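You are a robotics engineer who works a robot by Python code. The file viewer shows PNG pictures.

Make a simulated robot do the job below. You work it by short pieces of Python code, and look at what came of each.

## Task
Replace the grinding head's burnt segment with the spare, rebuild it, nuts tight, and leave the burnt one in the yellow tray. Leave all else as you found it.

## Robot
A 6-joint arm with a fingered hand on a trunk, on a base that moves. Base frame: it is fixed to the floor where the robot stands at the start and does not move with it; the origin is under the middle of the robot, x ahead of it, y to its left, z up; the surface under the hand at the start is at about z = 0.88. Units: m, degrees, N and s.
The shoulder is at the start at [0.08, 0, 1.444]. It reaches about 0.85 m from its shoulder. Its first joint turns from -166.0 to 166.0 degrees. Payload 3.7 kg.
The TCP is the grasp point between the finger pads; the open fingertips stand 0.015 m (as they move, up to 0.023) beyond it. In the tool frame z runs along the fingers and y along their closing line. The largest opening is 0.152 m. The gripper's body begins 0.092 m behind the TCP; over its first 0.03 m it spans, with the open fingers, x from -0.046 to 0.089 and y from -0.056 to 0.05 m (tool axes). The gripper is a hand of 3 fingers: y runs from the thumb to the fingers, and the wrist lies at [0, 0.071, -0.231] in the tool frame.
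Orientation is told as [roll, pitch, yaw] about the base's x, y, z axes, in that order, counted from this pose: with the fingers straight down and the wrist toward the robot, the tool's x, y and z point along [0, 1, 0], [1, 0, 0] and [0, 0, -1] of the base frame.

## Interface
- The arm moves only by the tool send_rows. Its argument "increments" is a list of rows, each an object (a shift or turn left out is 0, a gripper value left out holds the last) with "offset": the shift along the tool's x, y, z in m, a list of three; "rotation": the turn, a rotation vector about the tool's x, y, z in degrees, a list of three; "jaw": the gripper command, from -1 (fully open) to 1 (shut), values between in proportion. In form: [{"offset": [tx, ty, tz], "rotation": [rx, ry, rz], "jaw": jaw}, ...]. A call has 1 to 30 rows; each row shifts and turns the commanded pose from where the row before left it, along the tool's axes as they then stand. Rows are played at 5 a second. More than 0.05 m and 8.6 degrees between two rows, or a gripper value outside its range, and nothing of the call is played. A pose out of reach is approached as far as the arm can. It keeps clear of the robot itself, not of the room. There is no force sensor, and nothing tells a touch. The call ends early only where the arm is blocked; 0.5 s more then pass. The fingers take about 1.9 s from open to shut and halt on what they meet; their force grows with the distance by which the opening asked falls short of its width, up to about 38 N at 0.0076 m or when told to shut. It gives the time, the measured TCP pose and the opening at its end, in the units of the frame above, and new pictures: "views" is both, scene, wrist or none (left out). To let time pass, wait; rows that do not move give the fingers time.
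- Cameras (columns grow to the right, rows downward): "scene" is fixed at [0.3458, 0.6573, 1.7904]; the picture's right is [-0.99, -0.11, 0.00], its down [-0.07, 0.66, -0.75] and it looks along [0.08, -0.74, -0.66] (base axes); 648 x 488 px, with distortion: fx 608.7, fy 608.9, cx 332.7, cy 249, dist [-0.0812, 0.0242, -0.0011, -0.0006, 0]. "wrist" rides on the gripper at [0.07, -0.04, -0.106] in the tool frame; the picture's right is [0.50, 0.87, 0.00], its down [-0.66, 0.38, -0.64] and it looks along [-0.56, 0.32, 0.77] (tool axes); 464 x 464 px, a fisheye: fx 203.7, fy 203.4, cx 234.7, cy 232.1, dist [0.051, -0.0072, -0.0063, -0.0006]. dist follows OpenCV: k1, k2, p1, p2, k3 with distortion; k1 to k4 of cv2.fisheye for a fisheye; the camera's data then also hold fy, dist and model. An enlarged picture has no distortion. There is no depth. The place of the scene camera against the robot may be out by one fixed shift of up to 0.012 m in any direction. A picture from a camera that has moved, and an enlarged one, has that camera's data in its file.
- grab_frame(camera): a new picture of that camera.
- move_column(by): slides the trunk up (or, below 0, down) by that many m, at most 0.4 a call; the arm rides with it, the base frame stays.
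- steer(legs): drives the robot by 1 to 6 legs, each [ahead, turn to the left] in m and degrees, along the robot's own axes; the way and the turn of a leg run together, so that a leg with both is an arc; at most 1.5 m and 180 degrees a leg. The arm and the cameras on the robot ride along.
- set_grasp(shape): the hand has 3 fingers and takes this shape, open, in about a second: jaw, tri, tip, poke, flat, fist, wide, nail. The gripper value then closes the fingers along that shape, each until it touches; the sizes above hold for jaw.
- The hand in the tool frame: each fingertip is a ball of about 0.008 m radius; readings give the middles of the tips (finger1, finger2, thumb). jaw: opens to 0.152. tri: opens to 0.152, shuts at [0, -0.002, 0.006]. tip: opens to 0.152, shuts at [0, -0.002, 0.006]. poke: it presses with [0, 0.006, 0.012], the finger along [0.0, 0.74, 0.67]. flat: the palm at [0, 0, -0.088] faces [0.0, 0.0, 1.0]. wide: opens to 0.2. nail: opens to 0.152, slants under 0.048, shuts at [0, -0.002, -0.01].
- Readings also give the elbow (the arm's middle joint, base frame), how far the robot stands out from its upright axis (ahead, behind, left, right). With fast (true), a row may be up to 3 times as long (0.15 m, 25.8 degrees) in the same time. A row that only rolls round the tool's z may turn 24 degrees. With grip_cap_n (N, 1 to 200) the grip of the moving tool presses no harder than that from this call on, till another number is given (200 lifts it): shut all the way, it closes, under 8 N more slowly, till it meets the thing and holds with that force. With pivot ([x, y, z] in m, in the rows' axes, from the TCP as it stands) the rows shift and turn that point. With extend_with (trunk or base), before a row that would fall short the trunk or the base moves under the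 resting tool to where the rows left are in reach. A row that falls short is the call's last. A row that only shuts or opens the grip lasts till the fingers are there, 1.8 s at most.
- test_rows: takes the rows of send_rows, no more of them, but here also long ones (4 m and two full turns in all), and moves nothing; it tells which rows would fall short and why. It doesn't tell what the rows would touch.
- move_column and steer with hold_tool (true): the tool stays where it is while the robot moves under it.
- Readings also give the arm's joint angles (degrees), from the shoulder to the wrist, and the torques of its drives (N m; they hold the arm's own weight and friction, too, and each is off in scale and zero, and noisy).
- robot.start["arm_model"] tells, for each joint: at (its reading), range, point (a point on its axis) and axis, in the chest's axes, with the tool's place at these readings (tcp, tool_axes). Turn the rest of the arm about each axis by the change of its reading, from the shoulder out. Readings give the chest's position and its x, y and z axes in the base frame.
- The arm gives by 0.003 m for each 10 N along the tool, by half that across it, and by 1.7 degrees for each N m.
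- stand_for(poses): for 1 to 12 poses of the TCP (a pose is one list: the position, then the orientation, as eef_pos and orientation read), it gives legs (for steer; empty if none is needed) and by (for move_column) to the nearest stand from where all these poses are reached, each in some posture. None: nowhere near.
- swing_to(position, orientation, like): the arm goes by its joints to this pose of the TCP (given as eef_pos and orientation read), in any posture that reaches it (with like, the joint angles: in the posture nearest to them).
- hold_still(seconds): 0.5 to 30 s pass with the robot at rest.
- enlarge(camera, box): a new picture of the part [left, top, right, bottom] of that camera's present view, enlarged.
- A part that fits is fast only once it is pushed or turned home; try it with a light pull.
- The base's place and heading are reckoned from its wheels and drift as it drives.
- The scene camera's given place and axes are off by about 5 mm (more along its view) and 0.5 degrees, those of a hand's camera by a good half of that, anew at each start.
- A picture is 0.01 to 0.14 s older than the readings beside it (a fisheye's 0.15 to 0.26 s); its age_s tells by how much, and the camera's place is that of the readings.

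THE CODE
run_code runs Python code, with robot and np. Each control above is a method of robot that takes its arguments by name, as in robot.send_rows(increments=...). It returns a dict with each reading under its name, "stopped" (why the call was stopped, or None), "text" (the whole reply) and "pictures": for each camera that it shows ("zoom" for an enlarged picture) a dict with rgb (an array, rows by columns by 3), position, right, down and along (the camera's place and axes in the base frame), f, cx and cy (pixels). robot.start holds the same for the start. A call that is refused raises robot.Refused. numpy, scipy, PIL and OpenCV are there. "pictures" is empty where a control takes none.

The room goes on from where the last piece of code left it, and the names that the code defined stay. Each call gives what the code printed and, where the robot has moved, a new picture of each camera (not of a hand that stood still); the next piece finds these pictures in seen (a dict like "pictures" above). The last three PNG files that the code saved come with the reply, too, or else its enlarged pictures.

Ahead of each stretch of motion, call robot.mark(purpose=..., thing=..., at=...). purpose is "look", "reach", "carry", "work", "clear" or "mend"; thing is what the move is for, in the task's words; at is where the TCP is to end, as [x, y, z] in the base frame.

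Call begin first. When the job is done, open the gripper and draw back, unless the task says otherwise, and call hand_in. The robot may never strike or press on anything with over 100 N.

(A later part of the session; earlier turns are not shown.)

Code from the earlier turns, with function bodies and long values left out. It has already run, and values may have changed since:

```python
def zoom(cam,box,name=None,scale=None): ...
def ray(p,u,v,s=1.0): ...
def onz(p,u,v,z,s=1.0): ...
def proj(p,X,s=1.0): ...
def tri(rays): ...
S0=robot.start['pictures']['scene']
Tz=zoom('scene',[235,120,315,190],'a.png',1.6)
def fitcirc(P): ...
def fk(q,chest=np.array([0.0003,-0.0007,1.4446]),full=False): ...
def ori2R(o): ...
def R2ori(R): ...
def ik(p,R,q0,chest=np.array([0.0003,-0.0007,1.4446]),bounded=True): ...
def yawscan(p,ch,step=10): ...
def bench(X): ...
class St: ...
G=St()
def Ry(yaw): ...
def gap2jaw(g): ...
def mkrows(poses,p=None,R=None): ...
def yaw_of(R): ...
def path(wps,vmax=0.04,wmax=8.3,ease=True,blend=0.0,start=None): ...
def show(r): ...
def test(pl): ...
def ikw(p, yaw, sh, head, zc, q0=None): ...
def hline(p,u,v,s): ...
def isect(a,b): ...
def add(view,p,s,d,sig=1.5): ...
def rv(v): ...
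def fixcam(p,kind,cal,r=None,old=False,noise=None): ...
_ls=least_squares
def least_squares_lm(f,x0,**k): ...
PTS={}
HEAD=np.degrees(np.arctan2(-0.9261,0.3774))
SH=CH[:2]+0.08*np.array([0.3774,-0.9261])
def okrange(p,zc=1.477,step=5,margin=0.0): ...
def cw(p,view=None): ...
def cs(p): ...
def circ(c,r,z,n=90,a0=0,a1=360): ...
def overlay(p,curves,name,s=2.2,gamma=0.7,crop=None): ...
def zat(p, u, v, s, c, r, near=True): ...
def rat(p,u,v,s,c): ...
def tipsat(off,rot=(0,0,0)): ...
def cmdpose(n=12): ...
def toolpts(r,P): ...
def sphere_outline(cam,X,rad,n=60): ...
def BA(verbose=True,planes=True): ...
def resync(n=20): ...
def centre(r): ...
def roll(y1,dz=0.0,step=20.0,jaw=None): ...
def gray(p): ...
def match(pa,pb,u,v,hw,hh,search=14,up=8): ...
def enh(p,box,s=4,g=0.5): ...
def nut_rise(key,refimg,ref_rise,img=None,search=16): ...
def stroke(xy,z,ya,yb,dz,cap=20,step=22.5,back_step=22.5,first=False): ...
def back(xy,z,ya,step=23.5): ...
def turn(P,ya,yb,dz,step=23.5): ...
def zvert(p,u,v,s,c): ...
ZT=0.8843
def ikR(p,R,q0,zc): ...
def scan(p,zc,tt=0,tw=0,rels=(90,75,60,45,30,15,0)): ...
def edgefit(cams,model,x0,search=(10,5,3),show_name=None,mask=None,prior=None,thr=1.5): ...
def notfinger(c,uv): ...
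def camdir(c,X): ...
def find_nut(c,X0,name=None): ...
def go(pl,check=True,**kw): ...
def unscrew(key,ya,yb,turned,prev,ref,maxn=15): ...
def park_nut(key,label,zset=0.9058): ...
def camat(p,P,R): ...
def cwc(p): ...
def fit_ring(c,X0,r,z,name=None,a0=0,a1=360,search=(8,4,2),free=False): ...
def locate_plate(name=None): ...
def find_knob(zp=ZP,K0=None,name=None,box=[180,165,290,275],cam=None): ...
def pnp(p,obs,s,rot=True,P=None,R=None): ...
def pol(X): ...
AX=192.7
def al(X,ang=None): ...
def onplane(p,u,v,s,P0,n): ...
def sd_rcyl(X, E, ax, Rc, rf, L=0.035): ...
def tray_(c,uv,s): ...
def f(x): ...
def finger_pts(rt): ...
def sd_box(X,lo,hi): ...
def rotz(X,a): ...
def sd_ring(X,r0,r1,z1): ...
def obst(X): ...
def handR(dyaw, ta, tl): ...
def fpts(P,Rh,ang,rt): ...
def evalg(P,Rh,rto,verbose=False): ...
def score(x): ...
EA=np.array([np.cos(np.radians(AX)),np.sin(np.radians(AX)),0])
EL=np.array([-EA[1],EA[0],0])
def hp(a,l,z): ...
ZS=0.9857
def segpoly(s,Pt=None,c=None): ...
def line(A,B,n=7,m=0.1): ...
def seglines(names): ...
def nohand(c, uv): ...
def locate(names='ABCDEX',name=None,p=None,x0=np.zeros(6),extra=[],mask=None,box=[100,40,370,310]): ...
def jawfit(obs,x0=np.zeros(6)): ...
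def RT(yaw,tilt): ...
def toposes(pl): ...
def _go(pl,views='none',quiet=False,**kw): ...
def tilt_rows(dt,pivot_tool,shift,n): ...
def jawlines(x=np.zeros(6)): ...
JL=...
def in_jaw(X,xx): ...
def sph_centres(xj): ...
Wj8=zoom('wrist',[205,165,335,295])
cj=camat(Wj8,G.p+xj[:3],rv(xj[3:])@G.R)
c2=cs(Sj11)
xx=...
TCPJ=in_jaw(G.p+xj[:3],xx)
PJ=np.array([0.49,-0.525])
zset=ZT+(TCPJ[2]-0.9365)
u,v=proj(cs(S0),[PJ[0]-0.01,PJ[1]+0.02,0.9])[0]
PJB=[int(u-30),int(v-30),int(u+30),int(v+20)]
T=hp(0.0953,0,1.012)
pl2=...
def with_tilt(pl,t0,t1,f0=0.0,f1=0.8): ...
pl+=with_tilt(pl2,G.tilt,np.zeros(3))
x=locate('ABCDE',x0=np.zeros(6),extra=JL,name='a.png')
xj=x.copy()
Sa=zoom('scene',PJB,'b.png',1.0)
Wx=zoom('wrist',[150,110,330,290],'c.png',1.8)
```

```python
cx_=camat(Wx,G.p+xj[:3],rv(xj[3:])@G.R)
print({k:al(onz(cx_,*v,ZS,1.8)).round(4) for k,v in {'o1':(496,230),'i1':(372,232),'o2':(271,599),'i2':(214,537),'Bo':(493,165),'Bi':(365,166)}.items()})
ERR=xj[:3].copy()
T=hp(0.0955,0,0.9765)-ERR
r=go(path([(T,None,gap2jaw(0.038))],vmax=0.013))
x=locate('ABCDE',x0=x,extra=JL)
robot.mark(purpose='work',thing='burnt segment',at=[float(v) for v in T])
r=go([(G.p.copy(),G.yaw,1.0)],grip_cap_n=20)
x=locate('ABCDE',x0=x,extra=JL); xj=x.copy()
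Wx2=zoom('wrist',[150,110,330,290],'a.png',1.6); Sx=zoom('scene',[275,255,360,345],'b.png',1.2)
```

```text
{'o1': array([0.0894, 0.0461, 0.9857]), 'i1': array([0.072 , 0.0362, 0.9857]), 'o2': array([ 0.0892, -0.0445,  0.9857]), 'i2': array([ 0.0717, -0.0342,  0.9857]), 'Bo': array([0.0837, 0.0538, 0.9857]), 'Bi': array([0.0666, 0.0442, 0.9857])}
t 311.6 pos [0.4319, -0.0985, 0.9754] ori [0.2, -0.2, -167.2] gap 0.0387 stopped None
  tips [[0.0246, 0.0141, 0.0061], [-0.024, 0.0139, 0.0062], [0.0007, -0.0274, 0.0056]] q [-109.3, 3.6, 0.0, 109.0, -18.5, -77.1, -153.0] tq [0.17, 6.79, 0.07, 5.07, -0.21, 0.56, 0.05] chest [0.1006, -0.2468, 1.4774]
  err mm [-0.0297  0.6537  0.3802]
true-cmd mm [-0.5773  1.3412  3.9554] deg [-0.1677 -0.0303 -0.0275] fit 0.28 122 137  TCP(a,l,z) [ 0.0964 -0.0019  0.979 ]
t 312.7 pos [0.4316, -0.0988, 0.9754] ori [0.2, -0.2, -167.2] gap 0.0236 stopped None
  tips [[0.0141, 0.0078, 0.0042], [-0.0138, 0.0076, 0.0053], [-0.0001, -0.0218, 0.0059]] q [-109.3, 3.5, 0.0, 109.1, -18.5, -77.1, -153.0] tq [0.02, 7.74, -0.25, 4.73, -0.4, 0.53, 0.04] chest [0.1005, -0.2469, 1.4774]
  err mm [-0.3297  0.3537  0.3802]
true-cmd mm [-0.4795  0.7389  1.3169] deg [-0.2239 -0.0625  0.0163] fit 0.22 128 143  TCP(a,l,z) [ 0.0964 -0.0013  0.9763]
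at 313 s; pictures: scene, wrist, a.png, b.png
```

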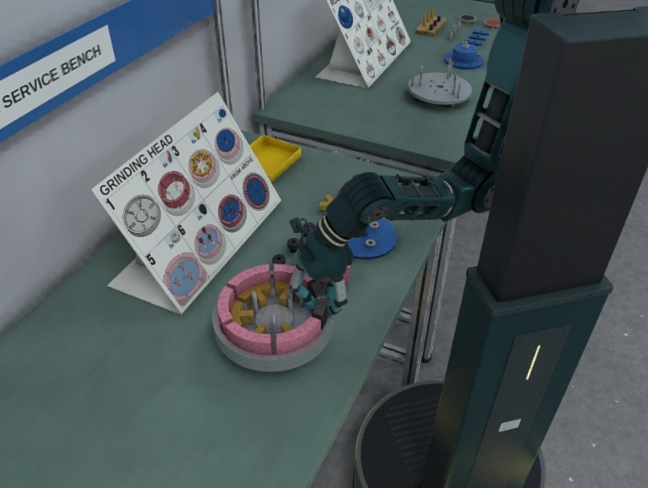

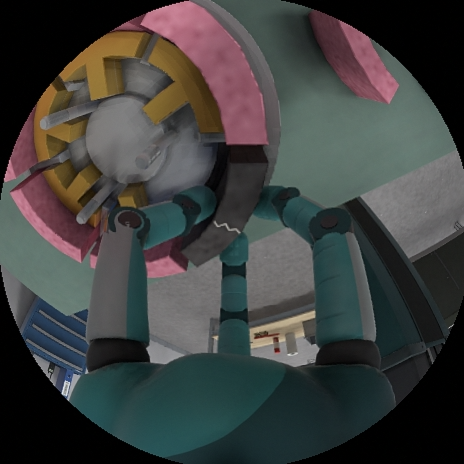

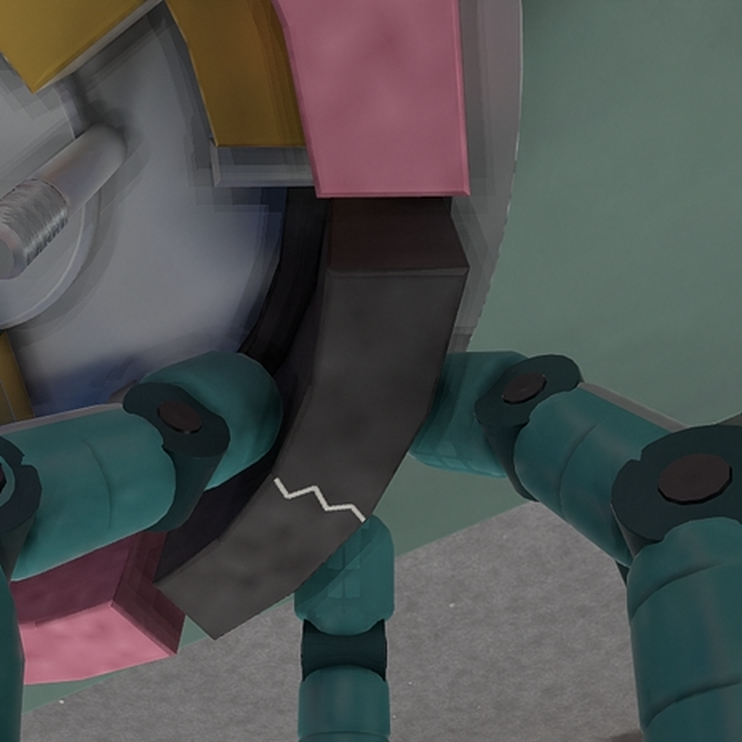

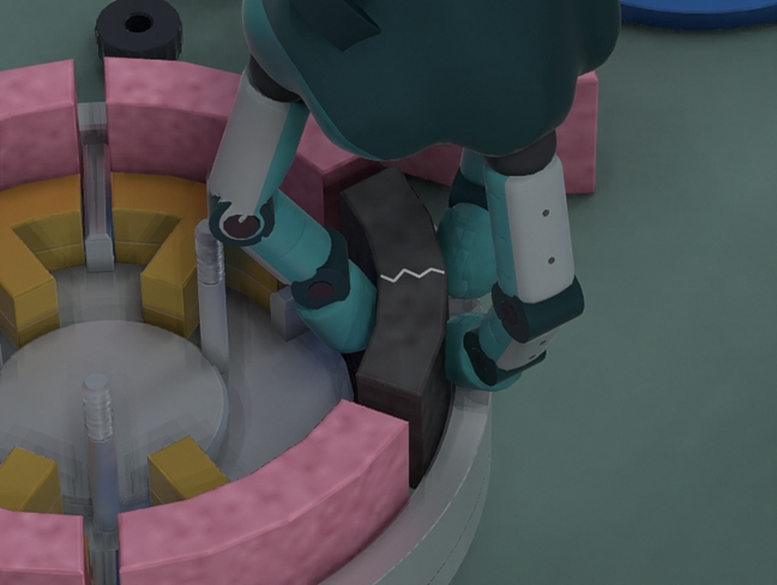

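```python
cx_=camat(Wx2,G.p+xj[:3],rv(xj[3:])@G.R)
cur={k:al(onz(cx_,*v,ZS,1.6)) for k,v in {'o1':(469,267),'i1':(328,274),'o2':(216,639),'i2':(154,586)}.items()}; print(cur)
da=0.5*(0.0885-0.5*(cur['o1'][0]+cur['o2'][0]))+0.5*(0.0712-0.5*(cur['i1'][0]+cur['i2'][0])); dl=0.0003-np.mean([v[1] for v in cur.values()]); print(da,dl)
sh=np.clip(da,-0.002,0.0025)*EA+np.clip(dl,-0.002,0.002)*EL
robot.mark(purpose='carry',thing='burnt segment',at=[0.655,-0.68,0.93])
r=go(path([(G.p+sh+[0,0,0.003],None,None),(G.p+sh+[0,0,0.016],None,None)],vmax=0.0045,ease=False))
x=locate('ABCDE',x0=x,extra=JL); xj=x.copy()
Wx3=zoom('wrist',[150,110,330,290],'a.png',1.6); Sx3=zoom('scene',[275,255,360,345],'b.png',1.2)
S=cs(Tz); print('tray',[onz(S,u,v,0.913,1.6) for u,v in ((395,173),(805,305),(470,607))],zvert(S,808,410,1.6,onz(S,805,305,0.913,1.6)))
```

```text
{'o1': array([0.0896, 0.0462, 0.9857]), 'i1': array([0.0729, 0.0357, 0.9857]), 'o2': array([ 0.0892, -0.0442,  0.9857]), 'i2': array([ 0.0725, -0.0354,  0.9857])}
-0.0011967615592961486 -0.00027955763657215056
t 314.0 pos [0.4329, -0.0991, 0.9916] ori [0.2, -0.3, -167.2] gap 0.0228 stopped None
  tips [[0.0128, 0.0074, 0.0038], [-0.0117, 0.0082, 0.0037], [0.0002, -0.0217, 0.0074]] q [-109.4, 4.4, 0.0, 111.5, -18.3, -80.3, -154.0] tq [-0.16, 7.45, 0.24, 5.27, -0.31, 0.74, -0.01] chest [0.101, -0.2466, 1.4774]
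  err mm [-0.1358 -0.4821  0.5802]
true-cmd mm [-1.0414  1.6241 -0.5797] deg [-0.2116 -0.2561 -0.0853] fit 0.26 129 146  TCP(a,l,z) [ 0.0956 -0.0026  0.9904]
tray [array([ 0.6953, -0.7659,  0.913 ]), array([ 0.5836, -0.7193,  0.913 ]), array([ 0.6378, -0.5808,  0.913 ])] 0.8830408369697531
at 314 s; pictures: scene, wrist, a.png, b.png
```

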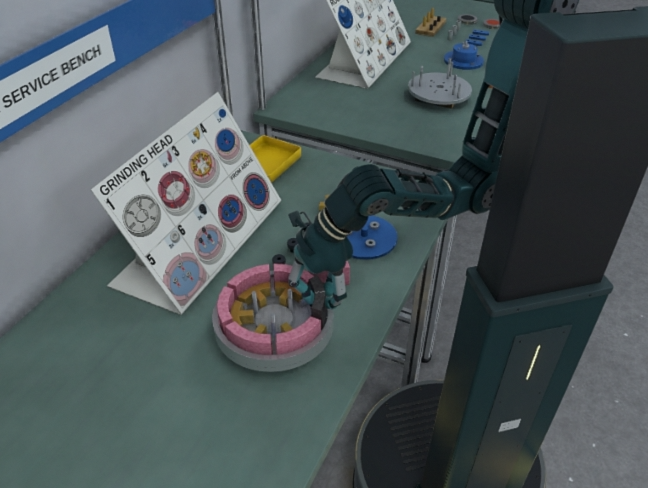

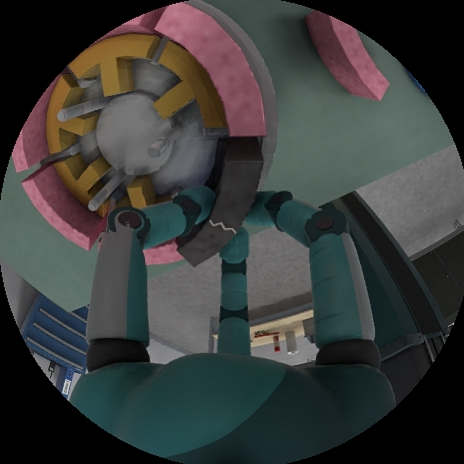

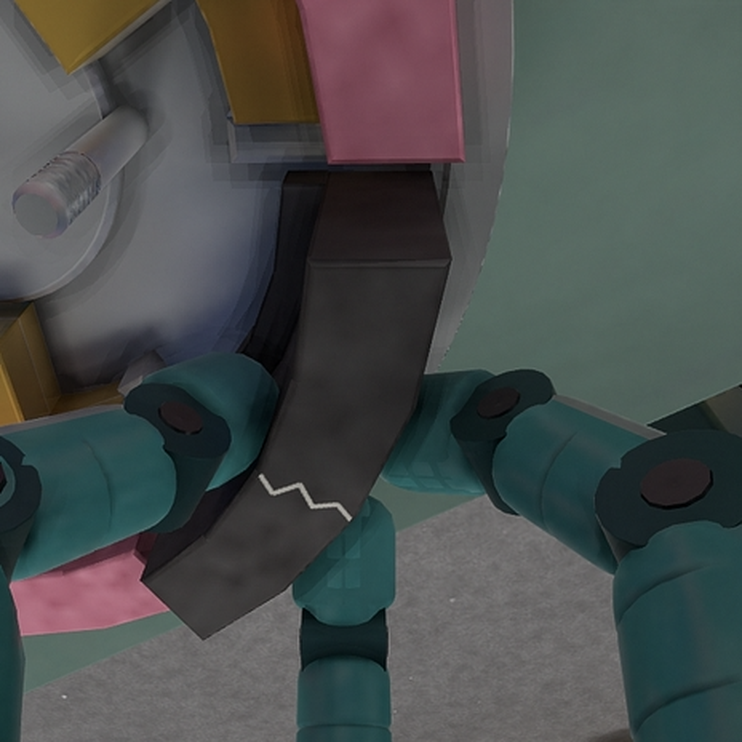

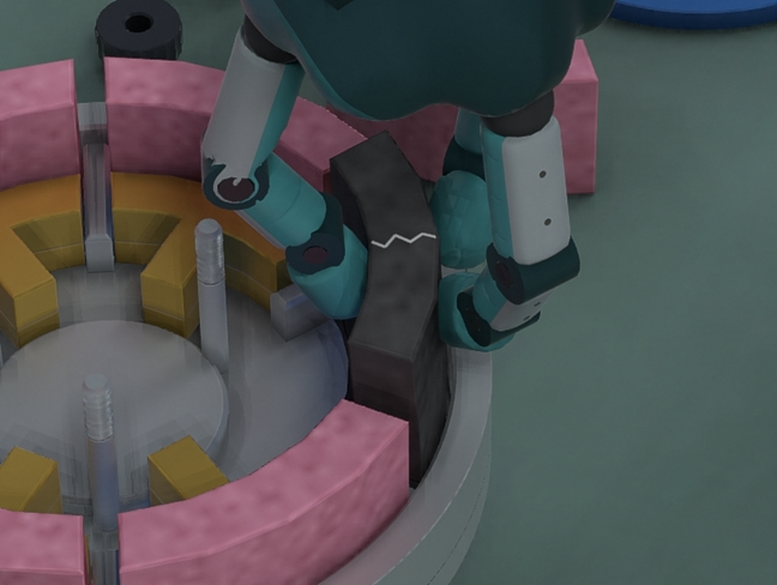

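```python
TR=np.array([0.655,-0.668])
pl=path([(G.p+[0,0,0.03],None,None)],vmax=0.012,ease=False)
pl+=path([((0.425,-0.125,1.045),190,None),((0.45,-0.36,1.05),155,None),((0.545,-0.61,1.08),130,None),((TR[0],TR[1],1.09),128,None)],vmax=0.042,wmax=7,blend=1.2,start=pl[-1])
for q in pl[::3]: print(q[0].round(3),round(q[1]),bench(q[0]).round(3),ikw(q[0],q[1],SH,HEAD,1.477))
r=go(pl)
Wt2=zoom('wrist',[120,60,350,300],'a.png',1.6)
```

```text
[ 0.433 -0.099  1.001] 193 [0.442 0.046 1.001] (array([-109.,    5.,    0.,  113.,  -18.,  -82., -155.]), np.float64(0.0), True)
[ 0.429 -0.113  1.034] 191 [0.442 0.031 1.034] (array([-108.,    5.,    0.,  120.,  -18.,  -89., -157.]), np.float64(0.0), True)
[ 0.436 -0.229  1.047] 174 [ 0.487 -0.077  1.047] (array([ -91.,   -0.,    0.,  131.,  -18.,  -94., -159.]), np.float64(0.0), True)
[ 0.451 -0.349  1.051] 157 [ 0.54  -0.185  1.051] (array([ -68.,    0.,    0.,  131.,  -14.,  -93., -163.]), np.float64(0.0), True)
[ 0.489 -0.463  1.062] 145 [ 0.612 -0.281  1.062] (array([ -49.,   11.,    0.,  120.,  -11.,  -92., -167.]), np.float64(0.0), True)
[ 0.533 -0.575  1.076] 134 [ 0.69  -0.373  1.076] (array([ -38.,   25.,    0.,  101.,  -11.,  -87., -167.]), np.float64(0.0), True)
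[ 0.619 -0.649  1.087] 129 [ 0.796 -0.415  1.087] (array([ -36.,   45.,    0.,   66.,  -13.,  -73., -161.]), np.float64(0.0), True)
t 318.9 pos [0.6542, -0.6675, 1.0922] ori [0.3, -0.1, 128.3] gap 0.0246 stopped None
  tips [[0.0128, 0.0074, 0.0038], [-0.0117, 0.0082, 0.0037], [0.0005, -0.0218, 0.0058]] q [-36.7, 54.6, 0.0, 46.2, -14.7, -63.5, -157.4] tq [-0.33, 18.49, -0.08, 5.88, -0.38, 0.69, 0.08] chest [0.1011, -0.2476, 1.4768]
  err mm [-0.8  0.5  2.2]
at 319 s; pictures: scene, wrist, a.png
```

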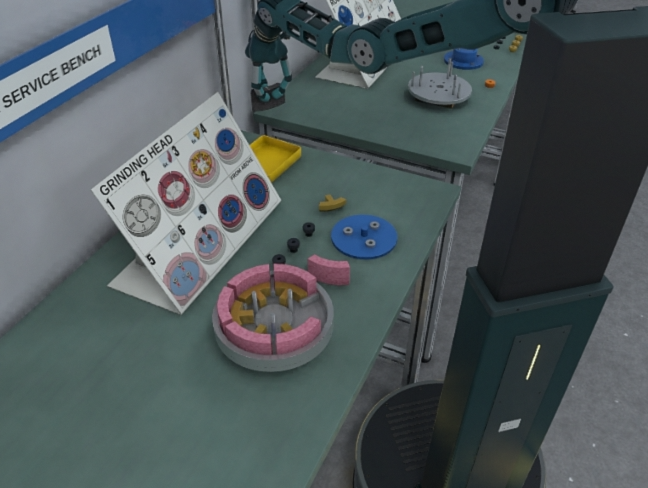

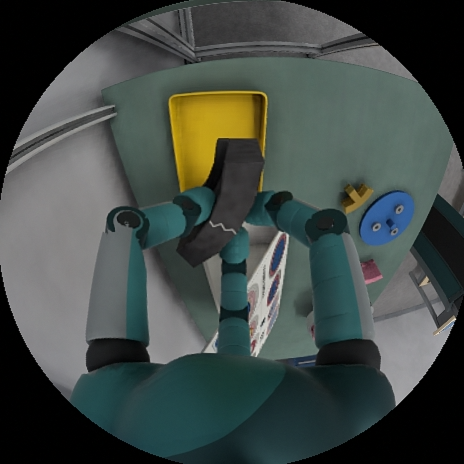

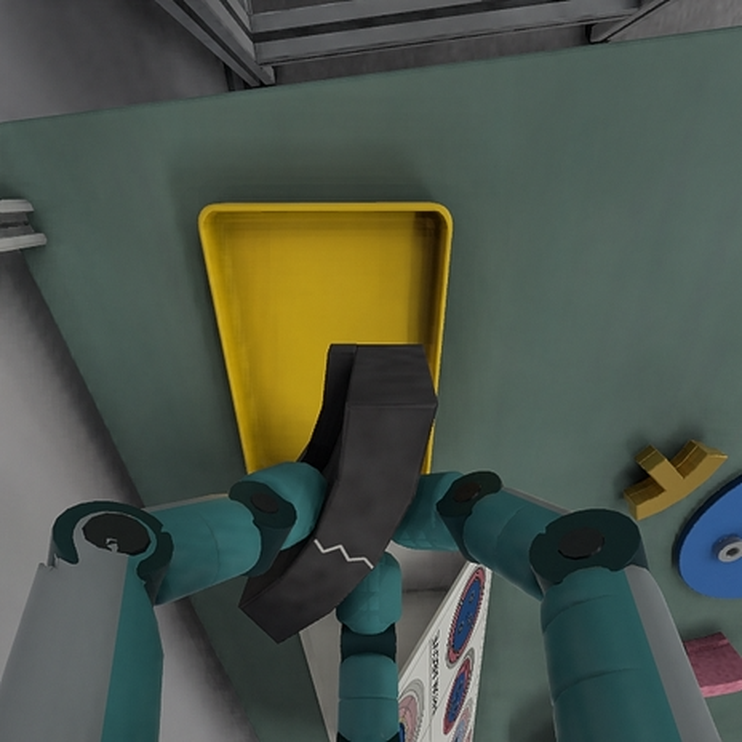

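```python
c=cwc(Wt2); print([onz(c,u,v,0.913,1.6) for u,v in ((197,202),(454,202),(248,470),(430,470))])
SM={'o1':(0.0885,0.0453,0.05),'i1':(0.0715,0.0355,0.05),'o2':(0.0885,-0.0453,0.05),'i2':(0.0715,-0.0355,0.05),'o1b':(0.0885,0.0453,0.0),'o2b':(0.0885,-0.0453,0.0),'i1s':(0.0715,0.0355,0.009)}
def segfit(obs,x0,hand=None):
    # pose of a segment: shift and turn of its middle (0.086,0,0.025) in the axes (a,l,z) of the slot
    C=np.array([0.086,0,0.025])
    def W(x,k): return hp(*(rv(x[3:])@(np.array(SM[k])-C)+C+x[:3]+[0,0,0.9357]))
    r=_ls(lambda x:np.concatenate([(proj(c,W(x,k),s)[0]-uv) for c,s,k,uv in obs]+[x[3:]/0.2]),x0,x_scale=1e-2)
    print('shift a,l,z mm',r.x[:3]*1000,'rot a,l,z',np.degrees(r.x[3:]),'res',r.fun.round(1)); return r.x
Pref=hp(0.0955,0,0.9765); c=camat(Wx3,Pref,Ry(AX))
xs=segfit([(c,1.6,k,v) for k,v in {'o1':(450,262),'i1':(309,263),'o2':(204,639),'i2':(140,579),'o1b':(430,171)}.items()],np.zeros(6))
c=camat(Wt2,Pref,Ry(AX))
xs=segfit([(c,1.6,k,v) for k,v in {'o1':(437,404),'i1':(345,405),'o2':(278,643),'i2':(238,603),'o1b':(422,345)}.items()],np.zeros(6))
```

```text
[array([ 0.7034, -0.7711,  0.913 ]), array([ 0.5867, -0.7222,  0.913 ]), array([ 0.7604, -0.6364,  0.913 ]), array([ 0.6426, -0.5868,  0.913 ])]
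shift a,l,z mm [-1.7894  1.9603  0.9237] rot a,l,z [ 0.2797 -2.239  -0.0023] res [ 1.   0.4 -1.  -0.6 -0.7 -0.5  1.   0.4 -0.2  0.3  0.  -0.2 -0. ]
shift a,l,z mm [-2.0389  1.7176  0.8493] rot a,l,z [ 0.4597 -1.8308 -0.3084] res [-0.6  0.5  0.5 -0.8 -0.3 -1.1  0.2  1.6  0.3 -0.1  0.  -0.2 -0. ]
at 319 s; pictures: none, as the robot has not moved
```

```python
def column(by):
    r=robot.move_column(by=by); G.last=r; G.p=G.p+[0,0,by]; show(r); resync(); return r
robot.mark(purpose='carry',thing='burnt segment',at=[0.660,-0.670,0.926])
r=column(-0.145)
pl=path([((0.660,-0.670,0.934),128,None),((0.660,-0.670,0.9245),128,None)],vmax=0.006,ease=False)
r=go(pl)
TB=[240,125,310,185]; St=zoom('scene',TB,'a.png',1.2); Wt3=zoom('wrist',[120,60,350,300],'b.png',1.3)
```

```text
t 321.2 pos [0.6552, -0.6687, 0.9474] ori [0.3, 0.0, 128.3] gap 0.024 stopped None
  tips [[0.0128, 0.0074, 0.0038], [-0.0117, 0.0082, 0.0037], [-0.0002, -0.0211, 0.0059]] q [-36.6, 54.6, 0.0, 46.4, -14.7, -63.6, -157.5] tq [-0.37, 18.72, -0.42, 5.46, -0.27, 0.75, 0.07] chest [0.0999, -0.247, 1.3323]
cmd [ 0.6556 -0.6682  0.9471] [  0.0334  -0.0147 128.099 ] was [ 0.655 -0.668  0.945] 128.0
t 322.6 pos [0.6598, -0.6697, 0.9277] ori [0.1, 0.3, 127.9] gap 0.0245 stopped None
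  tips [[0.0123, 0.0069, 0.0025], [-0.0107, 0.0073, 0.0044], [0.0002, -0.0208, 0.0047]] q [-36.8, 56.0, 0.0, 38.7, -16.1, -57.4, -154.8] tq [0.29, 16.03, -0.01, 4.7, -0.29, 0.44, 0.0] chest [0.0996, -0.2477, 1.3322]
  err mm [-0.2  0.3  3.2]
at 323 s; pictures: scene, wrist, a.png, b.png
```

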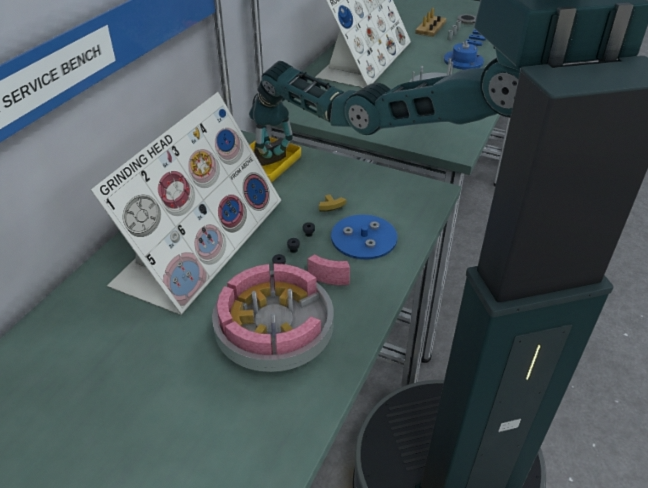

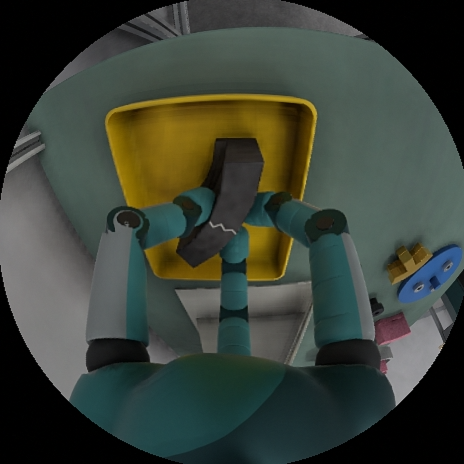

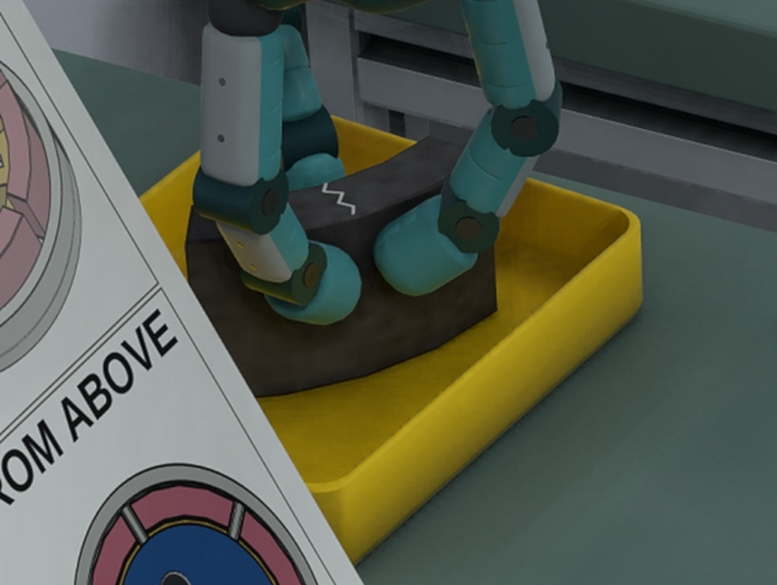

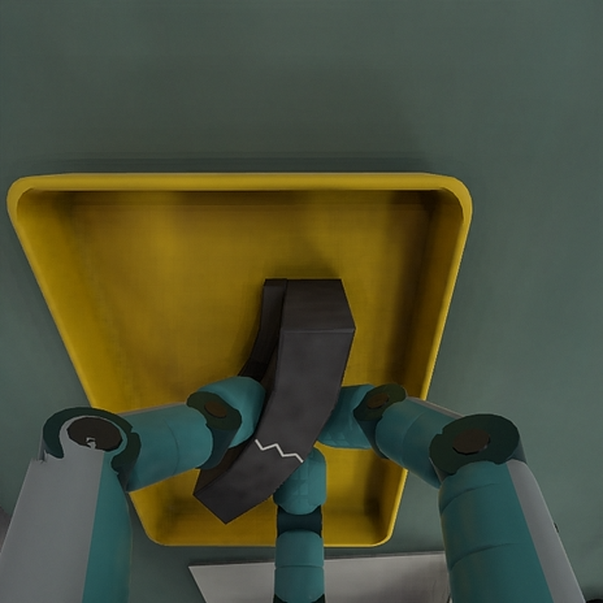

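```python
robot.mark(purpose='clear',thing='burnt segment',at=[0.660,-0.670,1.07])
r=go([(G.p+[0,0,0.003],G.yaw,gap2jaw(0.044))],quiet=True)
r=column(0.145)
St=zoom('scene',TB,'a.png',1.0)
so=0.5*(PTS['s0']+PTS['s3']); ch=PTS['s3']-PTS['s0']; ch2=PTS['s2']-PTS['s1']
SA=np.degrees(np.arctan2((ch+ch2)[1],(ch+ch2)[0]))+90; 
def u2(a): return np.array([np.cos(np.radians(a)),np.sin(np.radians(a)),0])
SC=so-0.0885*u2(SA); print(SA,SC)
for d in (0,4,8):
    P=SC+0.0965*u2(SA+d); print(d,P,[ikw([P[0],P[1],z],SA+d,SH,HEAD,1.477)[0][5] for z in (0.923,0.935,0.95,0.97)])
for z in (0.95,0.97,1.0,1.03): print(z,[(y,ikw([0.445,-0.24,z],y,SH,HEAD,1.477)[0][5]) for y in (90,100,110,120)])
```

```text
t 325.6 pos [0.6604, -0.6696, 1.0717] ori [0.2, 0.1, 127.8] gap 0.0454 stopped None
  tips [[0.0261, 0.0153, 0.0062], [-0.0268, 0.0146, 0.0064], [0.0006, -0.0296, 0.0061]] q [-36.8, 56.5, 0.0, 37.7, -16.2, -57.1, -154.6] tq [-0.56, 17.6, -0.21, 5.04, -0.17, 0.37, -0.01] chest [0.1006, -0.2473, 1.4777]
cmd [ 0.6604 -0.67    1.0729] [  0.0115  -0.0006 127.9942] was [ 0.66   -0.67    1.0725] 128.0
80.50796633279367 [ 0.4304 -0.3371  0.9337]
0 [ 0.4464 -0.242   0.9337] [np.float64(-118.0), np.float64(-120.0), np.float64(-123.0), np.float64(-126.0)]
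4 [ 0.4397 -0.2411  0.9337] [np.float64(-117.0), np.float64(-119.0), np.float64(-121.0), np.float64(-125.0)]
8 [ 0.433  -0.2407  0.9337] [np.float64(-115.0), np.float64(-117.0), np.float64(-120.0), np.float64(-123.0)]
0.95 [(90, np.float64(-118.0)), (100, np.float64(-113.0)), (110, np.float64(-107.0)), (120, np.float64(-101.0))]
0.97 [(90, np.float64(-121.0)), (100, np.float64(-116.0)), (110, np.float64(-110.0)), (120, np.float64(-104.0))]
1.0 [(90, np.float64(-126.0)), (100, np.float64(-120.0)), (110, np.float64(-115.0)), (120, np.float64(-109.0))]
1.03 [(90, np.float64(-130.0)), (100, np.float64(-125.0)), (110, np.float64(-119.0)), (120, np.float64(-114.0))]
at 326 s; pictures: scene, wrist, a.png
```

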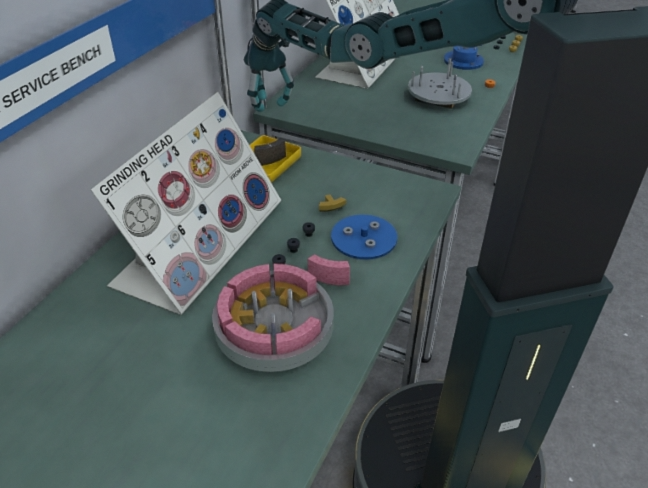

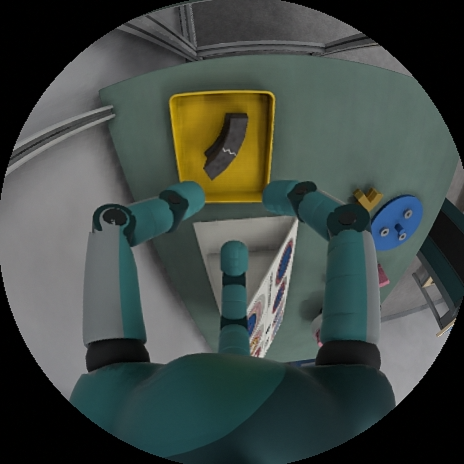

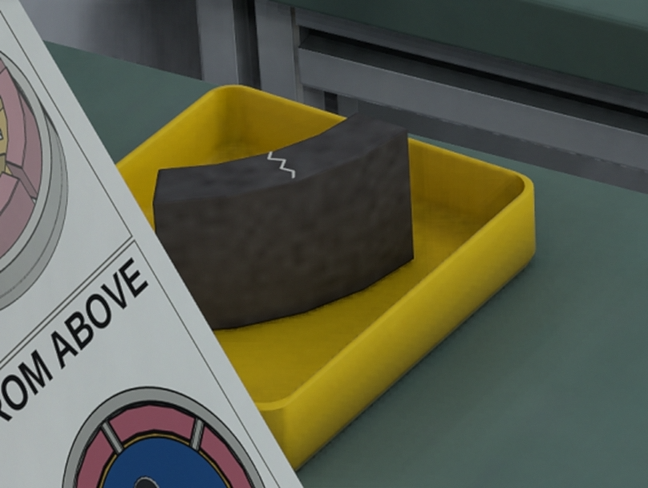

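```python
def j6(P,yaw,tilt,zc=1.477):
    rad=np.degrees(np.arctan2(P[1]-SH[1],P[0]-SH[0])); rel=(yaw-rad+180)%360-180
    q,e=ikR(P,RT(yaw,tilt),np.array([-(rad-HEAD),15,0,90,-35,-100,-rel]),zc); return q,e
P=SC+0.0965*u2(SA); P[2]=0.924
for t in ((0,0,0),(8,0,0),(-8,0,0),(0,8,0),(0,-8,0),(0,12,0),(0,-12,0)):
    print(t,[j6([P[0],P[1],z],SA,t)[0][5].round(1) for z in (0.924,0.94,0.955)],j6(hp(0.0965,0,0.976),AX,t)[0].round(0))
```

```text
(0, 0, 0) [np.float64(-118.4), np.float64(-121.1), np.float64(-123.6)] [-109.    3.    0.  109.  -19.  -77. -153.]
(8, 0, 0) [np.float64(-121.0), np.float64(-123.5), np.float64(-125.8)] [-112.   -2.    0.  112.  -25.  -69. -148.]
(-8, 0, 0) [np.float64(-115.3), np.float64(-118.2), np.float64(-120.9)] [-107.    8.    0.  105.  -14.  -84. -156.]
(0, 8, 0) [np.float64(-120.7), np.float64(-123.5), np.float64(-126.0)] [-114.    6.    0.  105.  -27.  -81. -152.]
(0, -8, 0) [np.float64(-115.5), np.float64(-118.1), np.float64(-120.5)] [-104.    1.    0.  112.   -9.  -73. -154.]
(0, 12, 0) [np.float64(-121.5), np.float64(-124.4), np.float64(-126.9)] [-117.    7.    0.  103.  -31.  -82. -152.]
(0, -12, 0) [np.float64(-113.8), np.float64(-116.4), np.float64(-118.7)] [-101.   -0.    0.  112.   -5.  -71. -155.]
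at 326 s; pictures: none, as the robot has not moved
```

```python
DL=8.5
P=SC+0.0960*u2(SA+DL); P[2]=0.924
print(P,j6(P,SA+DL+0.5,(0,0,0)))
pl=path([((0.55,-0.605,1.06),130,None),((0.46,-0.42,1.015),128,None),((P[0],P[1]-0.02,0.975),108,gap2jaw(0.046)),((P[0],P[1],0.957),100,gap2jaw(0.046))],vmax=0.042,wmax=7,blend=1.0)
robot.mark(purpose='reach',thing='spare segment',at=[float(v) for v in P])
r=go(pl)
Ws=zoom('wrist',[150,110,330,290],'a.png',1.8); Ss=zoom('scene',[290,225,370,300],'b.png',1.2)
```

```text
[ 0.4321 -0.2412  0.924 ] (array([ -94.3313,    6.5702,    0.    ,   93.801 ,  -39.2466, -115.1322,  -75.5107]), np.float64(9.57567414098006e-07))
t 328.8 pos [0.432, -0.2414, 0.954] ori [-0.1, 0.2, 100.2] gap 0.0469 stopped None
  tips [[0.028, 0.0158, 0.006], [-0.0268, 0.0146, 0.0064], [0.0002, -0.0318, 0.0061]] q [-95.3, 5.2, 0.0, 102.3, -42.6, -114.3, -88.6] tq [0.69, 7.57, -0.07, 4.11, -0.5, -0.07, 0.08] chest [0.1006, -0.2471, 1.4776]
  err mm [-0.1022 -0.2459 -3.    ]
at 329 s; pictures: scene, wrist, a.png, b.png
```

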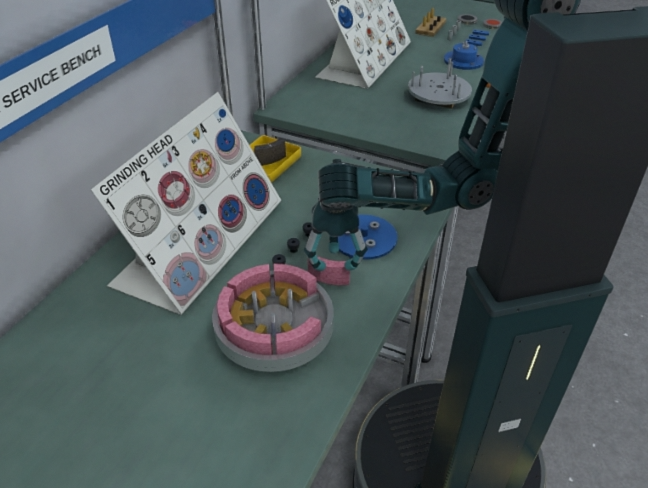

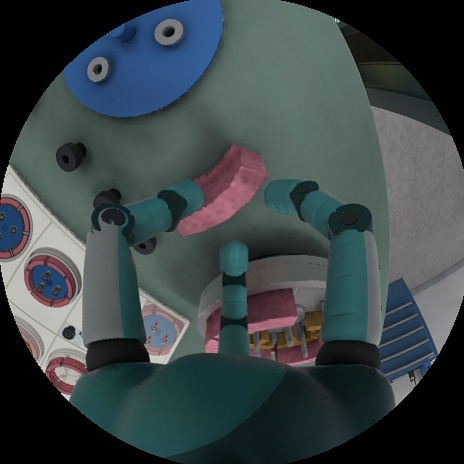

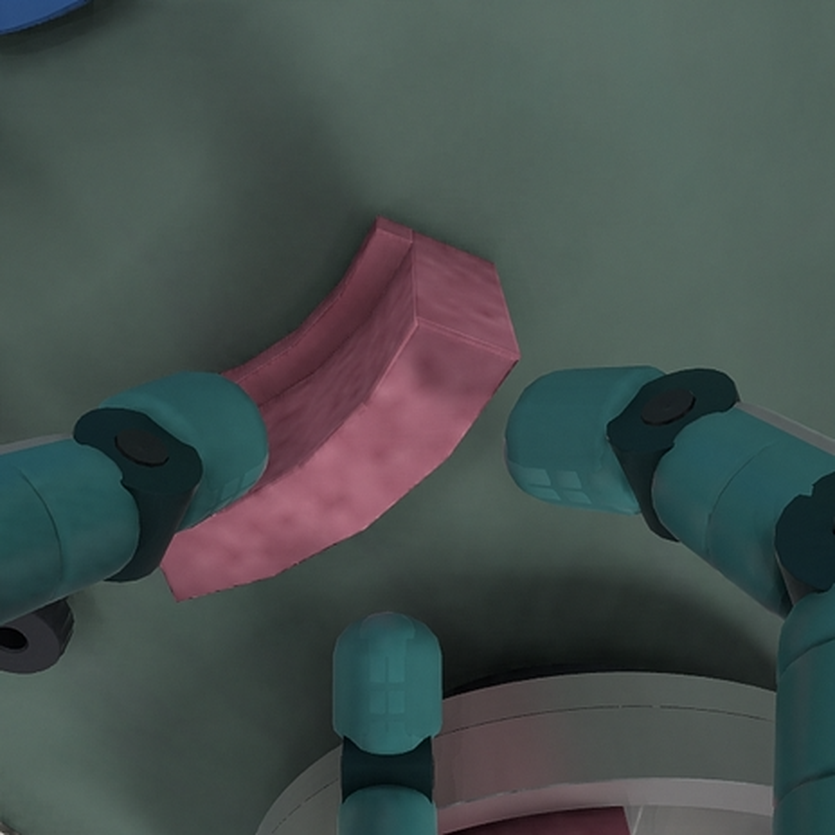

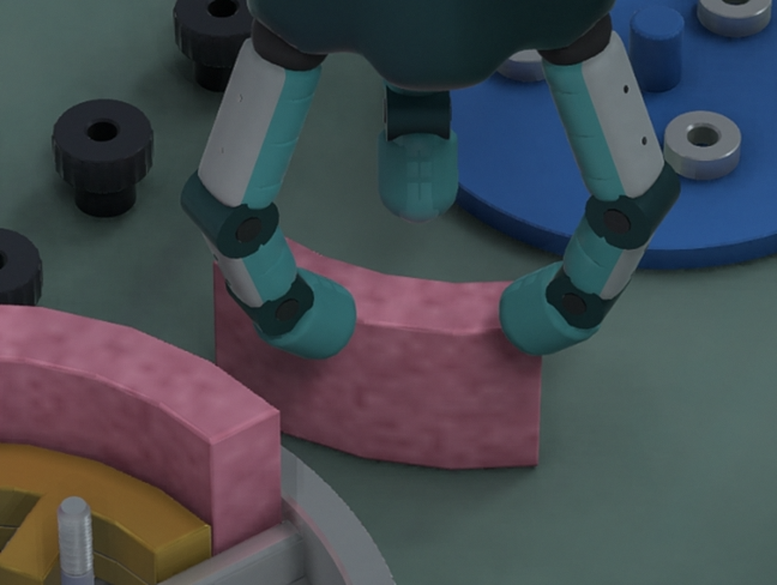

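```python
def seg_in_hand(p,s,obs,x0=None):
    """pose of a segment in the base frame from its corners in a wrist picture: middle of the arc's circle at the foot, and rotation"""
    c=cwc(p)
    def W(x,k): return x[:3]+rv([x[3],x[4],0])@rv([0,0,x[5]])@(np.array(SM[k])-[0.086,0,0.025])
    if x0 is None: x0=np.r_[G.p-0.01*u2(G.yaw)-[0,0,0.02],0,0,np.radians(G.yaw)]
    r=_ls(lambda x:np.concatenate([(proj(c,W(x,k),s)[0]-uv) for k,uv in obs.items()]+[x[3:5]/0.05]),x0,x_scale=1e-2)
    print('middle',r.x[:3],'tilt xy, yaw',np.degrees(r.x[3:]),'res',r.fun.round(1)); return r.x
xs=seg_in_hand(Ws,1.8,{'o1':(520,358),'i1':(417,318),'o2':(177,600),'o1b':(494,263)})
print('expected',SC+0.086*u2(SA),ZT+0.025)
```

```text
middle [ 0.4442 -0.2484  0.9065] tilt xy, yaw [ 0.5419  0.3489 78.3682] res [ 0.3 -0.3 -0.2  0.3 -0.  -0.1 -0.   0.1  0.2  0.1]
expected [ 0.4446 -0.2523  0.9337] 0.9093
at 329 s; pictures: none, as the robot has not moved
```

```python
ya=np.degrees(xs[5]); Cc=xs[:3]-0.086*u2(ya); P=Cc+0.096*u2(ya+9); P[2]=0.9225
print(P,j6(P,90,(0,0,0))[0])
pl=path([((P[0],P[1],0.945),97,gap2jaw(0.044)),(P,90,gap2jaw(0.038))],vmax=0.011,wmax=4)
r=go(pl)
robot.mark(purpose='work',thing='spare segment',at=[float(v) for v in P])
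r=go([(G.p.copy(),G.yaw,1.0)],grip_cap_n=22)
Ws=zoom('wrist',[150,110,330,290],'a.png',1.8); Ss=zoom('scene',[290,225,370,300],'b.png',1.2)
```

```text
[ 0.4312 -0.2367  0.9225] [ -95.1164    6.6747    0.       93.3412  -39.0888 -115.039   -75.0161]
t 330.3 pos [0.431, -0.2371, 0.9227] ori [0.0, 0.0, 89.8] gap 0.037 stopped None
  tips [[0.0235, 0.0143, 0.0058], [-0.0231, 0.0139, 0.0062], [-0.0007, -0.0279, 0.0075]] q [-95.1, 6.6, 0.0, 93.3, -39.0, -115.1, -74.9] tq [-0.35, 7.58, -0.59, 3.77, -0.59, -0.27, 0.07] chest [0.1005, -0.2473, 1.4776]
  err mm [-0.2245 -0.3818  0.2   ]
t 331.4 pos [0.4314, -0.2373, 0.9228] ori [0.0, 0.0, 89.8] gap 0.0272 stopped None
  tips [[0.02, 0.0114, 0.0065], [-0.0139, 0.0081, 0.0069], [-0.0007, -0.0259, 0.0063]] q [-95.0, 6.6, 0.0, 93.3, -39.0, -115.1, -74.9] tq [-0.18, 6.7, -0.11, 4.7, -0.68, -0.16, -0.08] chest [0.1006, -0.2472, 1.4776]
  err mm [ 0.1755 -0.5818  0.3   ]
at 331 s; pictures: scene, wrist, a.png, b.png
```

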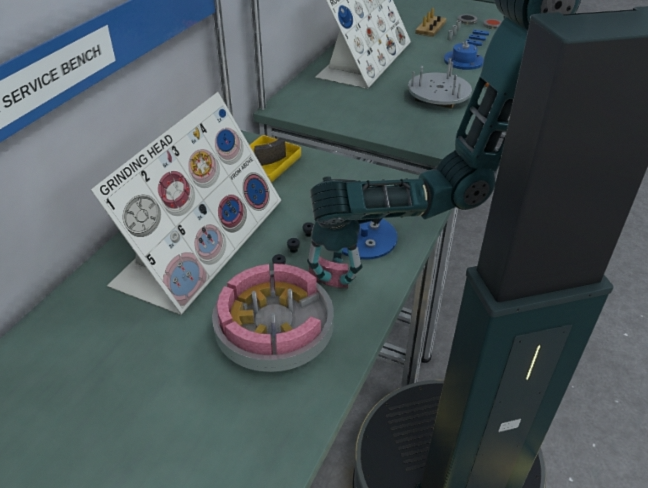

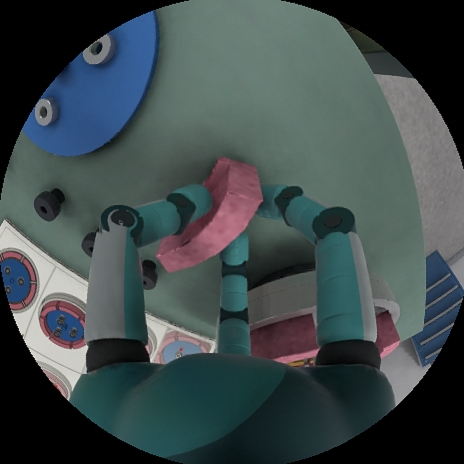

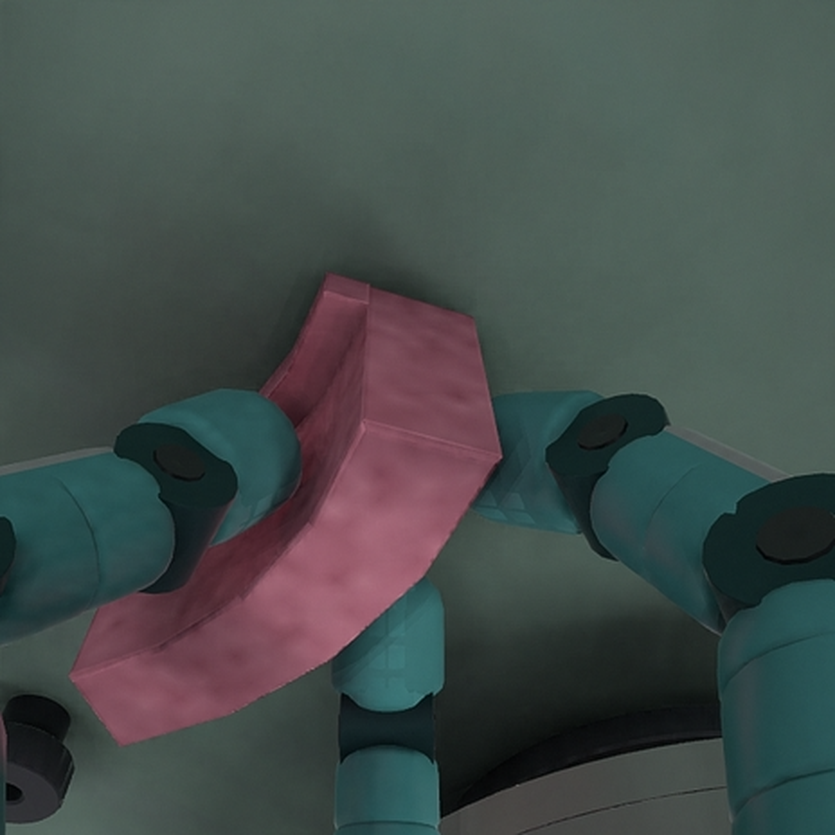

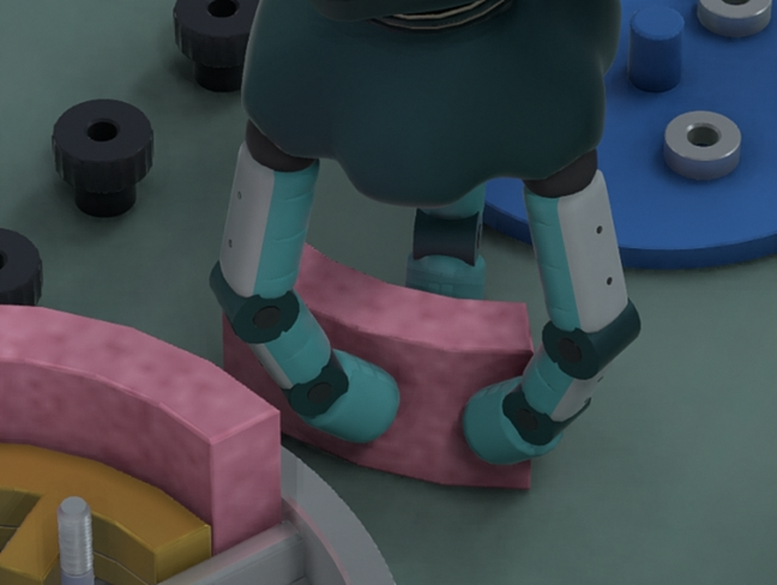

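```python
xs=seg_in_hand(Ws,1.8,{'o1':(501,457),'i1':(363,422),'o2':(120,745),'i2':(69,676),'o1b':(475,319)})
def seg_contacts(xs):
    Rm=rv([xs[3],xs[4],0])@rv([0,0,xs[5]])
    for c in sph_centres(np.zeros(6))+[G.p]:
        q=Rm.T@(c-xs[:3])+[0.086,0,0.025]; print('r %.4f ang %.1f h %.4f'%(np.hypot(q[0],q[1]),np.degrees(np.arctan2(q[1],q[0])),q[2]))
seg_contacts(xs)
```

```text
middle [ 0.4448 -0.2507  0.9103] tilt xy, yaw [ 0.7688 -0.0142 72.7392] res [ 0.3  1.4 -0.3 -1.1  0.1  1.   0.4 -1.  -0.6 -0.3  0.3 -0. ]
r 0.1108 ang 23.7 h 0.0318
r 0.1110 ang 1.5 h 0.0314
r 0.0666 ang 6.3 h 0.0326
r 0.0971 ang 10.2 h 0.0370
at 331 s; pictures: none, as the robot has not moved
```

```python
r=go([(G.p.copy(),G.yaw,1.0)]*2,grip_cap_n=30)
Ws2=zoom('wrist',[150,110,330,290],'a.png',1.8); Ss=zoom('scene',[290,225,370,300],'b.png',1.2)
```

```text
t 332.3 pos [0.4302, -0.2382, 0.9222] ori [0.0, 0.1, 89.8] gap 0.0266 stopped None
  tips [[0.0063, 0.0044, 0.0012], [-0.0055, 0.0028, 0.0017], [0.0002, -0.0274, 0.0062]] q [-95.1, 6.6, 0.0, 93.3, -39.1, -115.1, -74.9] tq [0.15, 7.97, -0.13, 4.32, -0.54, -0.09, 0.11] chest [0.1004, -0.2471, 1.4776]
  err mm [-1.0245 -1.4818 -0.3   ]
at 332 s; pictures: scene, wrist, a.png, b.png
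```

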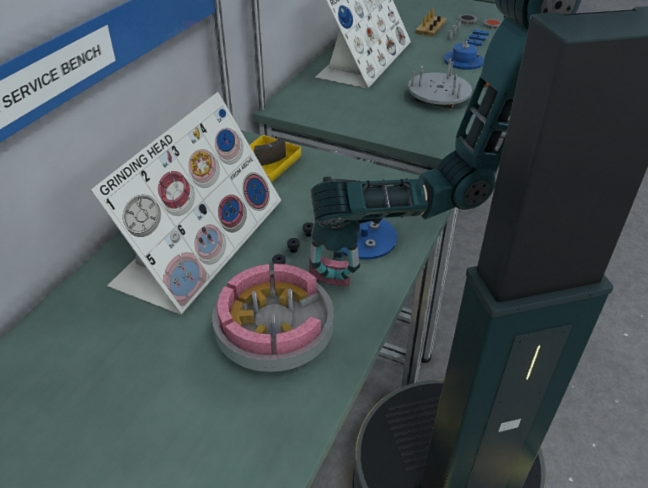

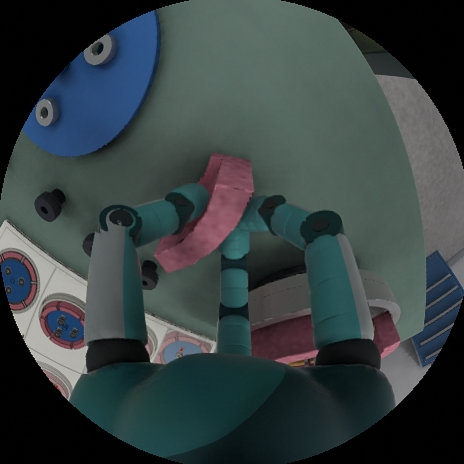

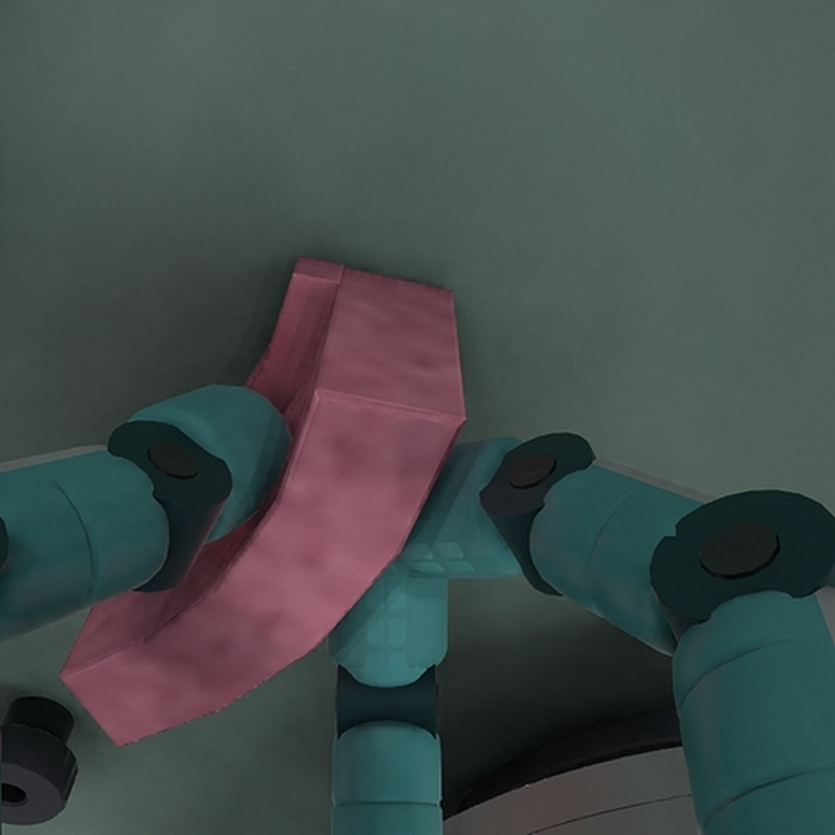

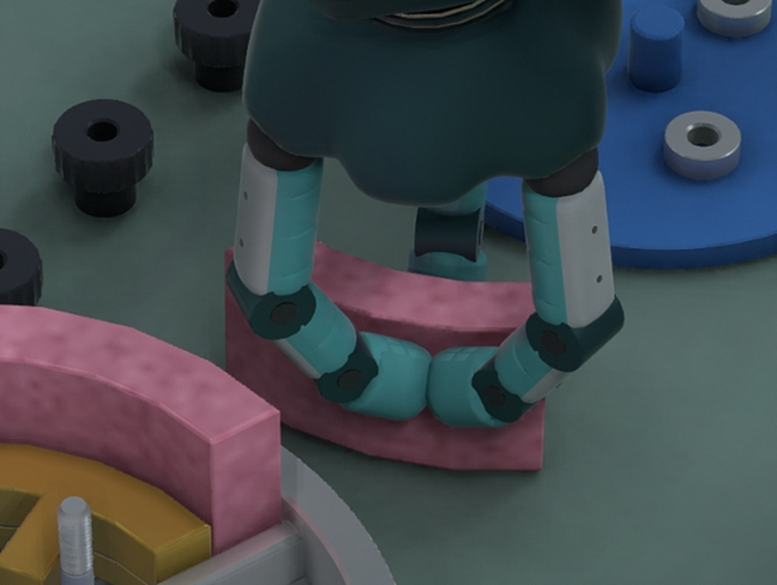

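```python
xs=seg_in_hand(Ws2,1.8,{'o1':(466,420),'i1':(316,389),'o2':(118,746),'i2':(60,677),'o1b':(453,291)})
seg_contacts(xs)
```

```text
middle [ 0.4431 -0.2542  0.9114] tilt xy, yaw [ 2.2896 -0.3064 77.6805] res [-0.5 -0.2  0.5  0.5  0.6  1.3 -0.6 -1.4 -0.  -0.3  0.8 -0.1]
r 0.1089 ang 14.5 h 0.0356
r 0.1085 ang 3.7 h 0.0350
r 0.0697 ang 7.1 h 0.0321
r 0.1021 ang 8.7 h 0.0355
at 332 s; pictures: none, as the robot has not moved
```

```python
def rel_pose(xs):
    Rm=rv([xs[3],xs[4],0])@rv([0,0,xs[5]]); return G.R.T@(xs[:3]-G.p),G.R.T@Rm
rp0=rel_pose(xs)
robot.mark(purpose='carry',thing='spare segment',at=[float(v) for v in hp(0.10,0.015,0.972)])
r=go(path([(G.p+[0,0,0.006],93,None),(G.p+[0,0,0.016],98,None)],vmax=0.005,wmax=3,ease=False))
Ws3=zoom('wrist',[150,110,330,290],'a.png',1.8); Ss=zoom('scene',[290,225,370,300],'b.png',1.2)
```

```text
t 333.6 pos [0.4306, -0.2368, 0.9393] ori [0.0, -0.1, 98.0] gap 0.0263 stopped None
  tips [[0.0063, 0.0044, 0.0012], [-0.0055, 0.0028, 0.0017], [-0.0006, -0.0258, 0.0062]] q [-95.7, 5.2, 0.0, 98.9, -41.1, -113.4, -83.9] tq [0.17, 7.57, 0.2, 4.47, -0.69, -0.11, 0.02] chest [0.1007, -0.2473, 1.4776]
  err mm [-0.6245 -0.0818  0.8   ]
at 334 s; pictures: scene, wrist, a.png, b.png
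```

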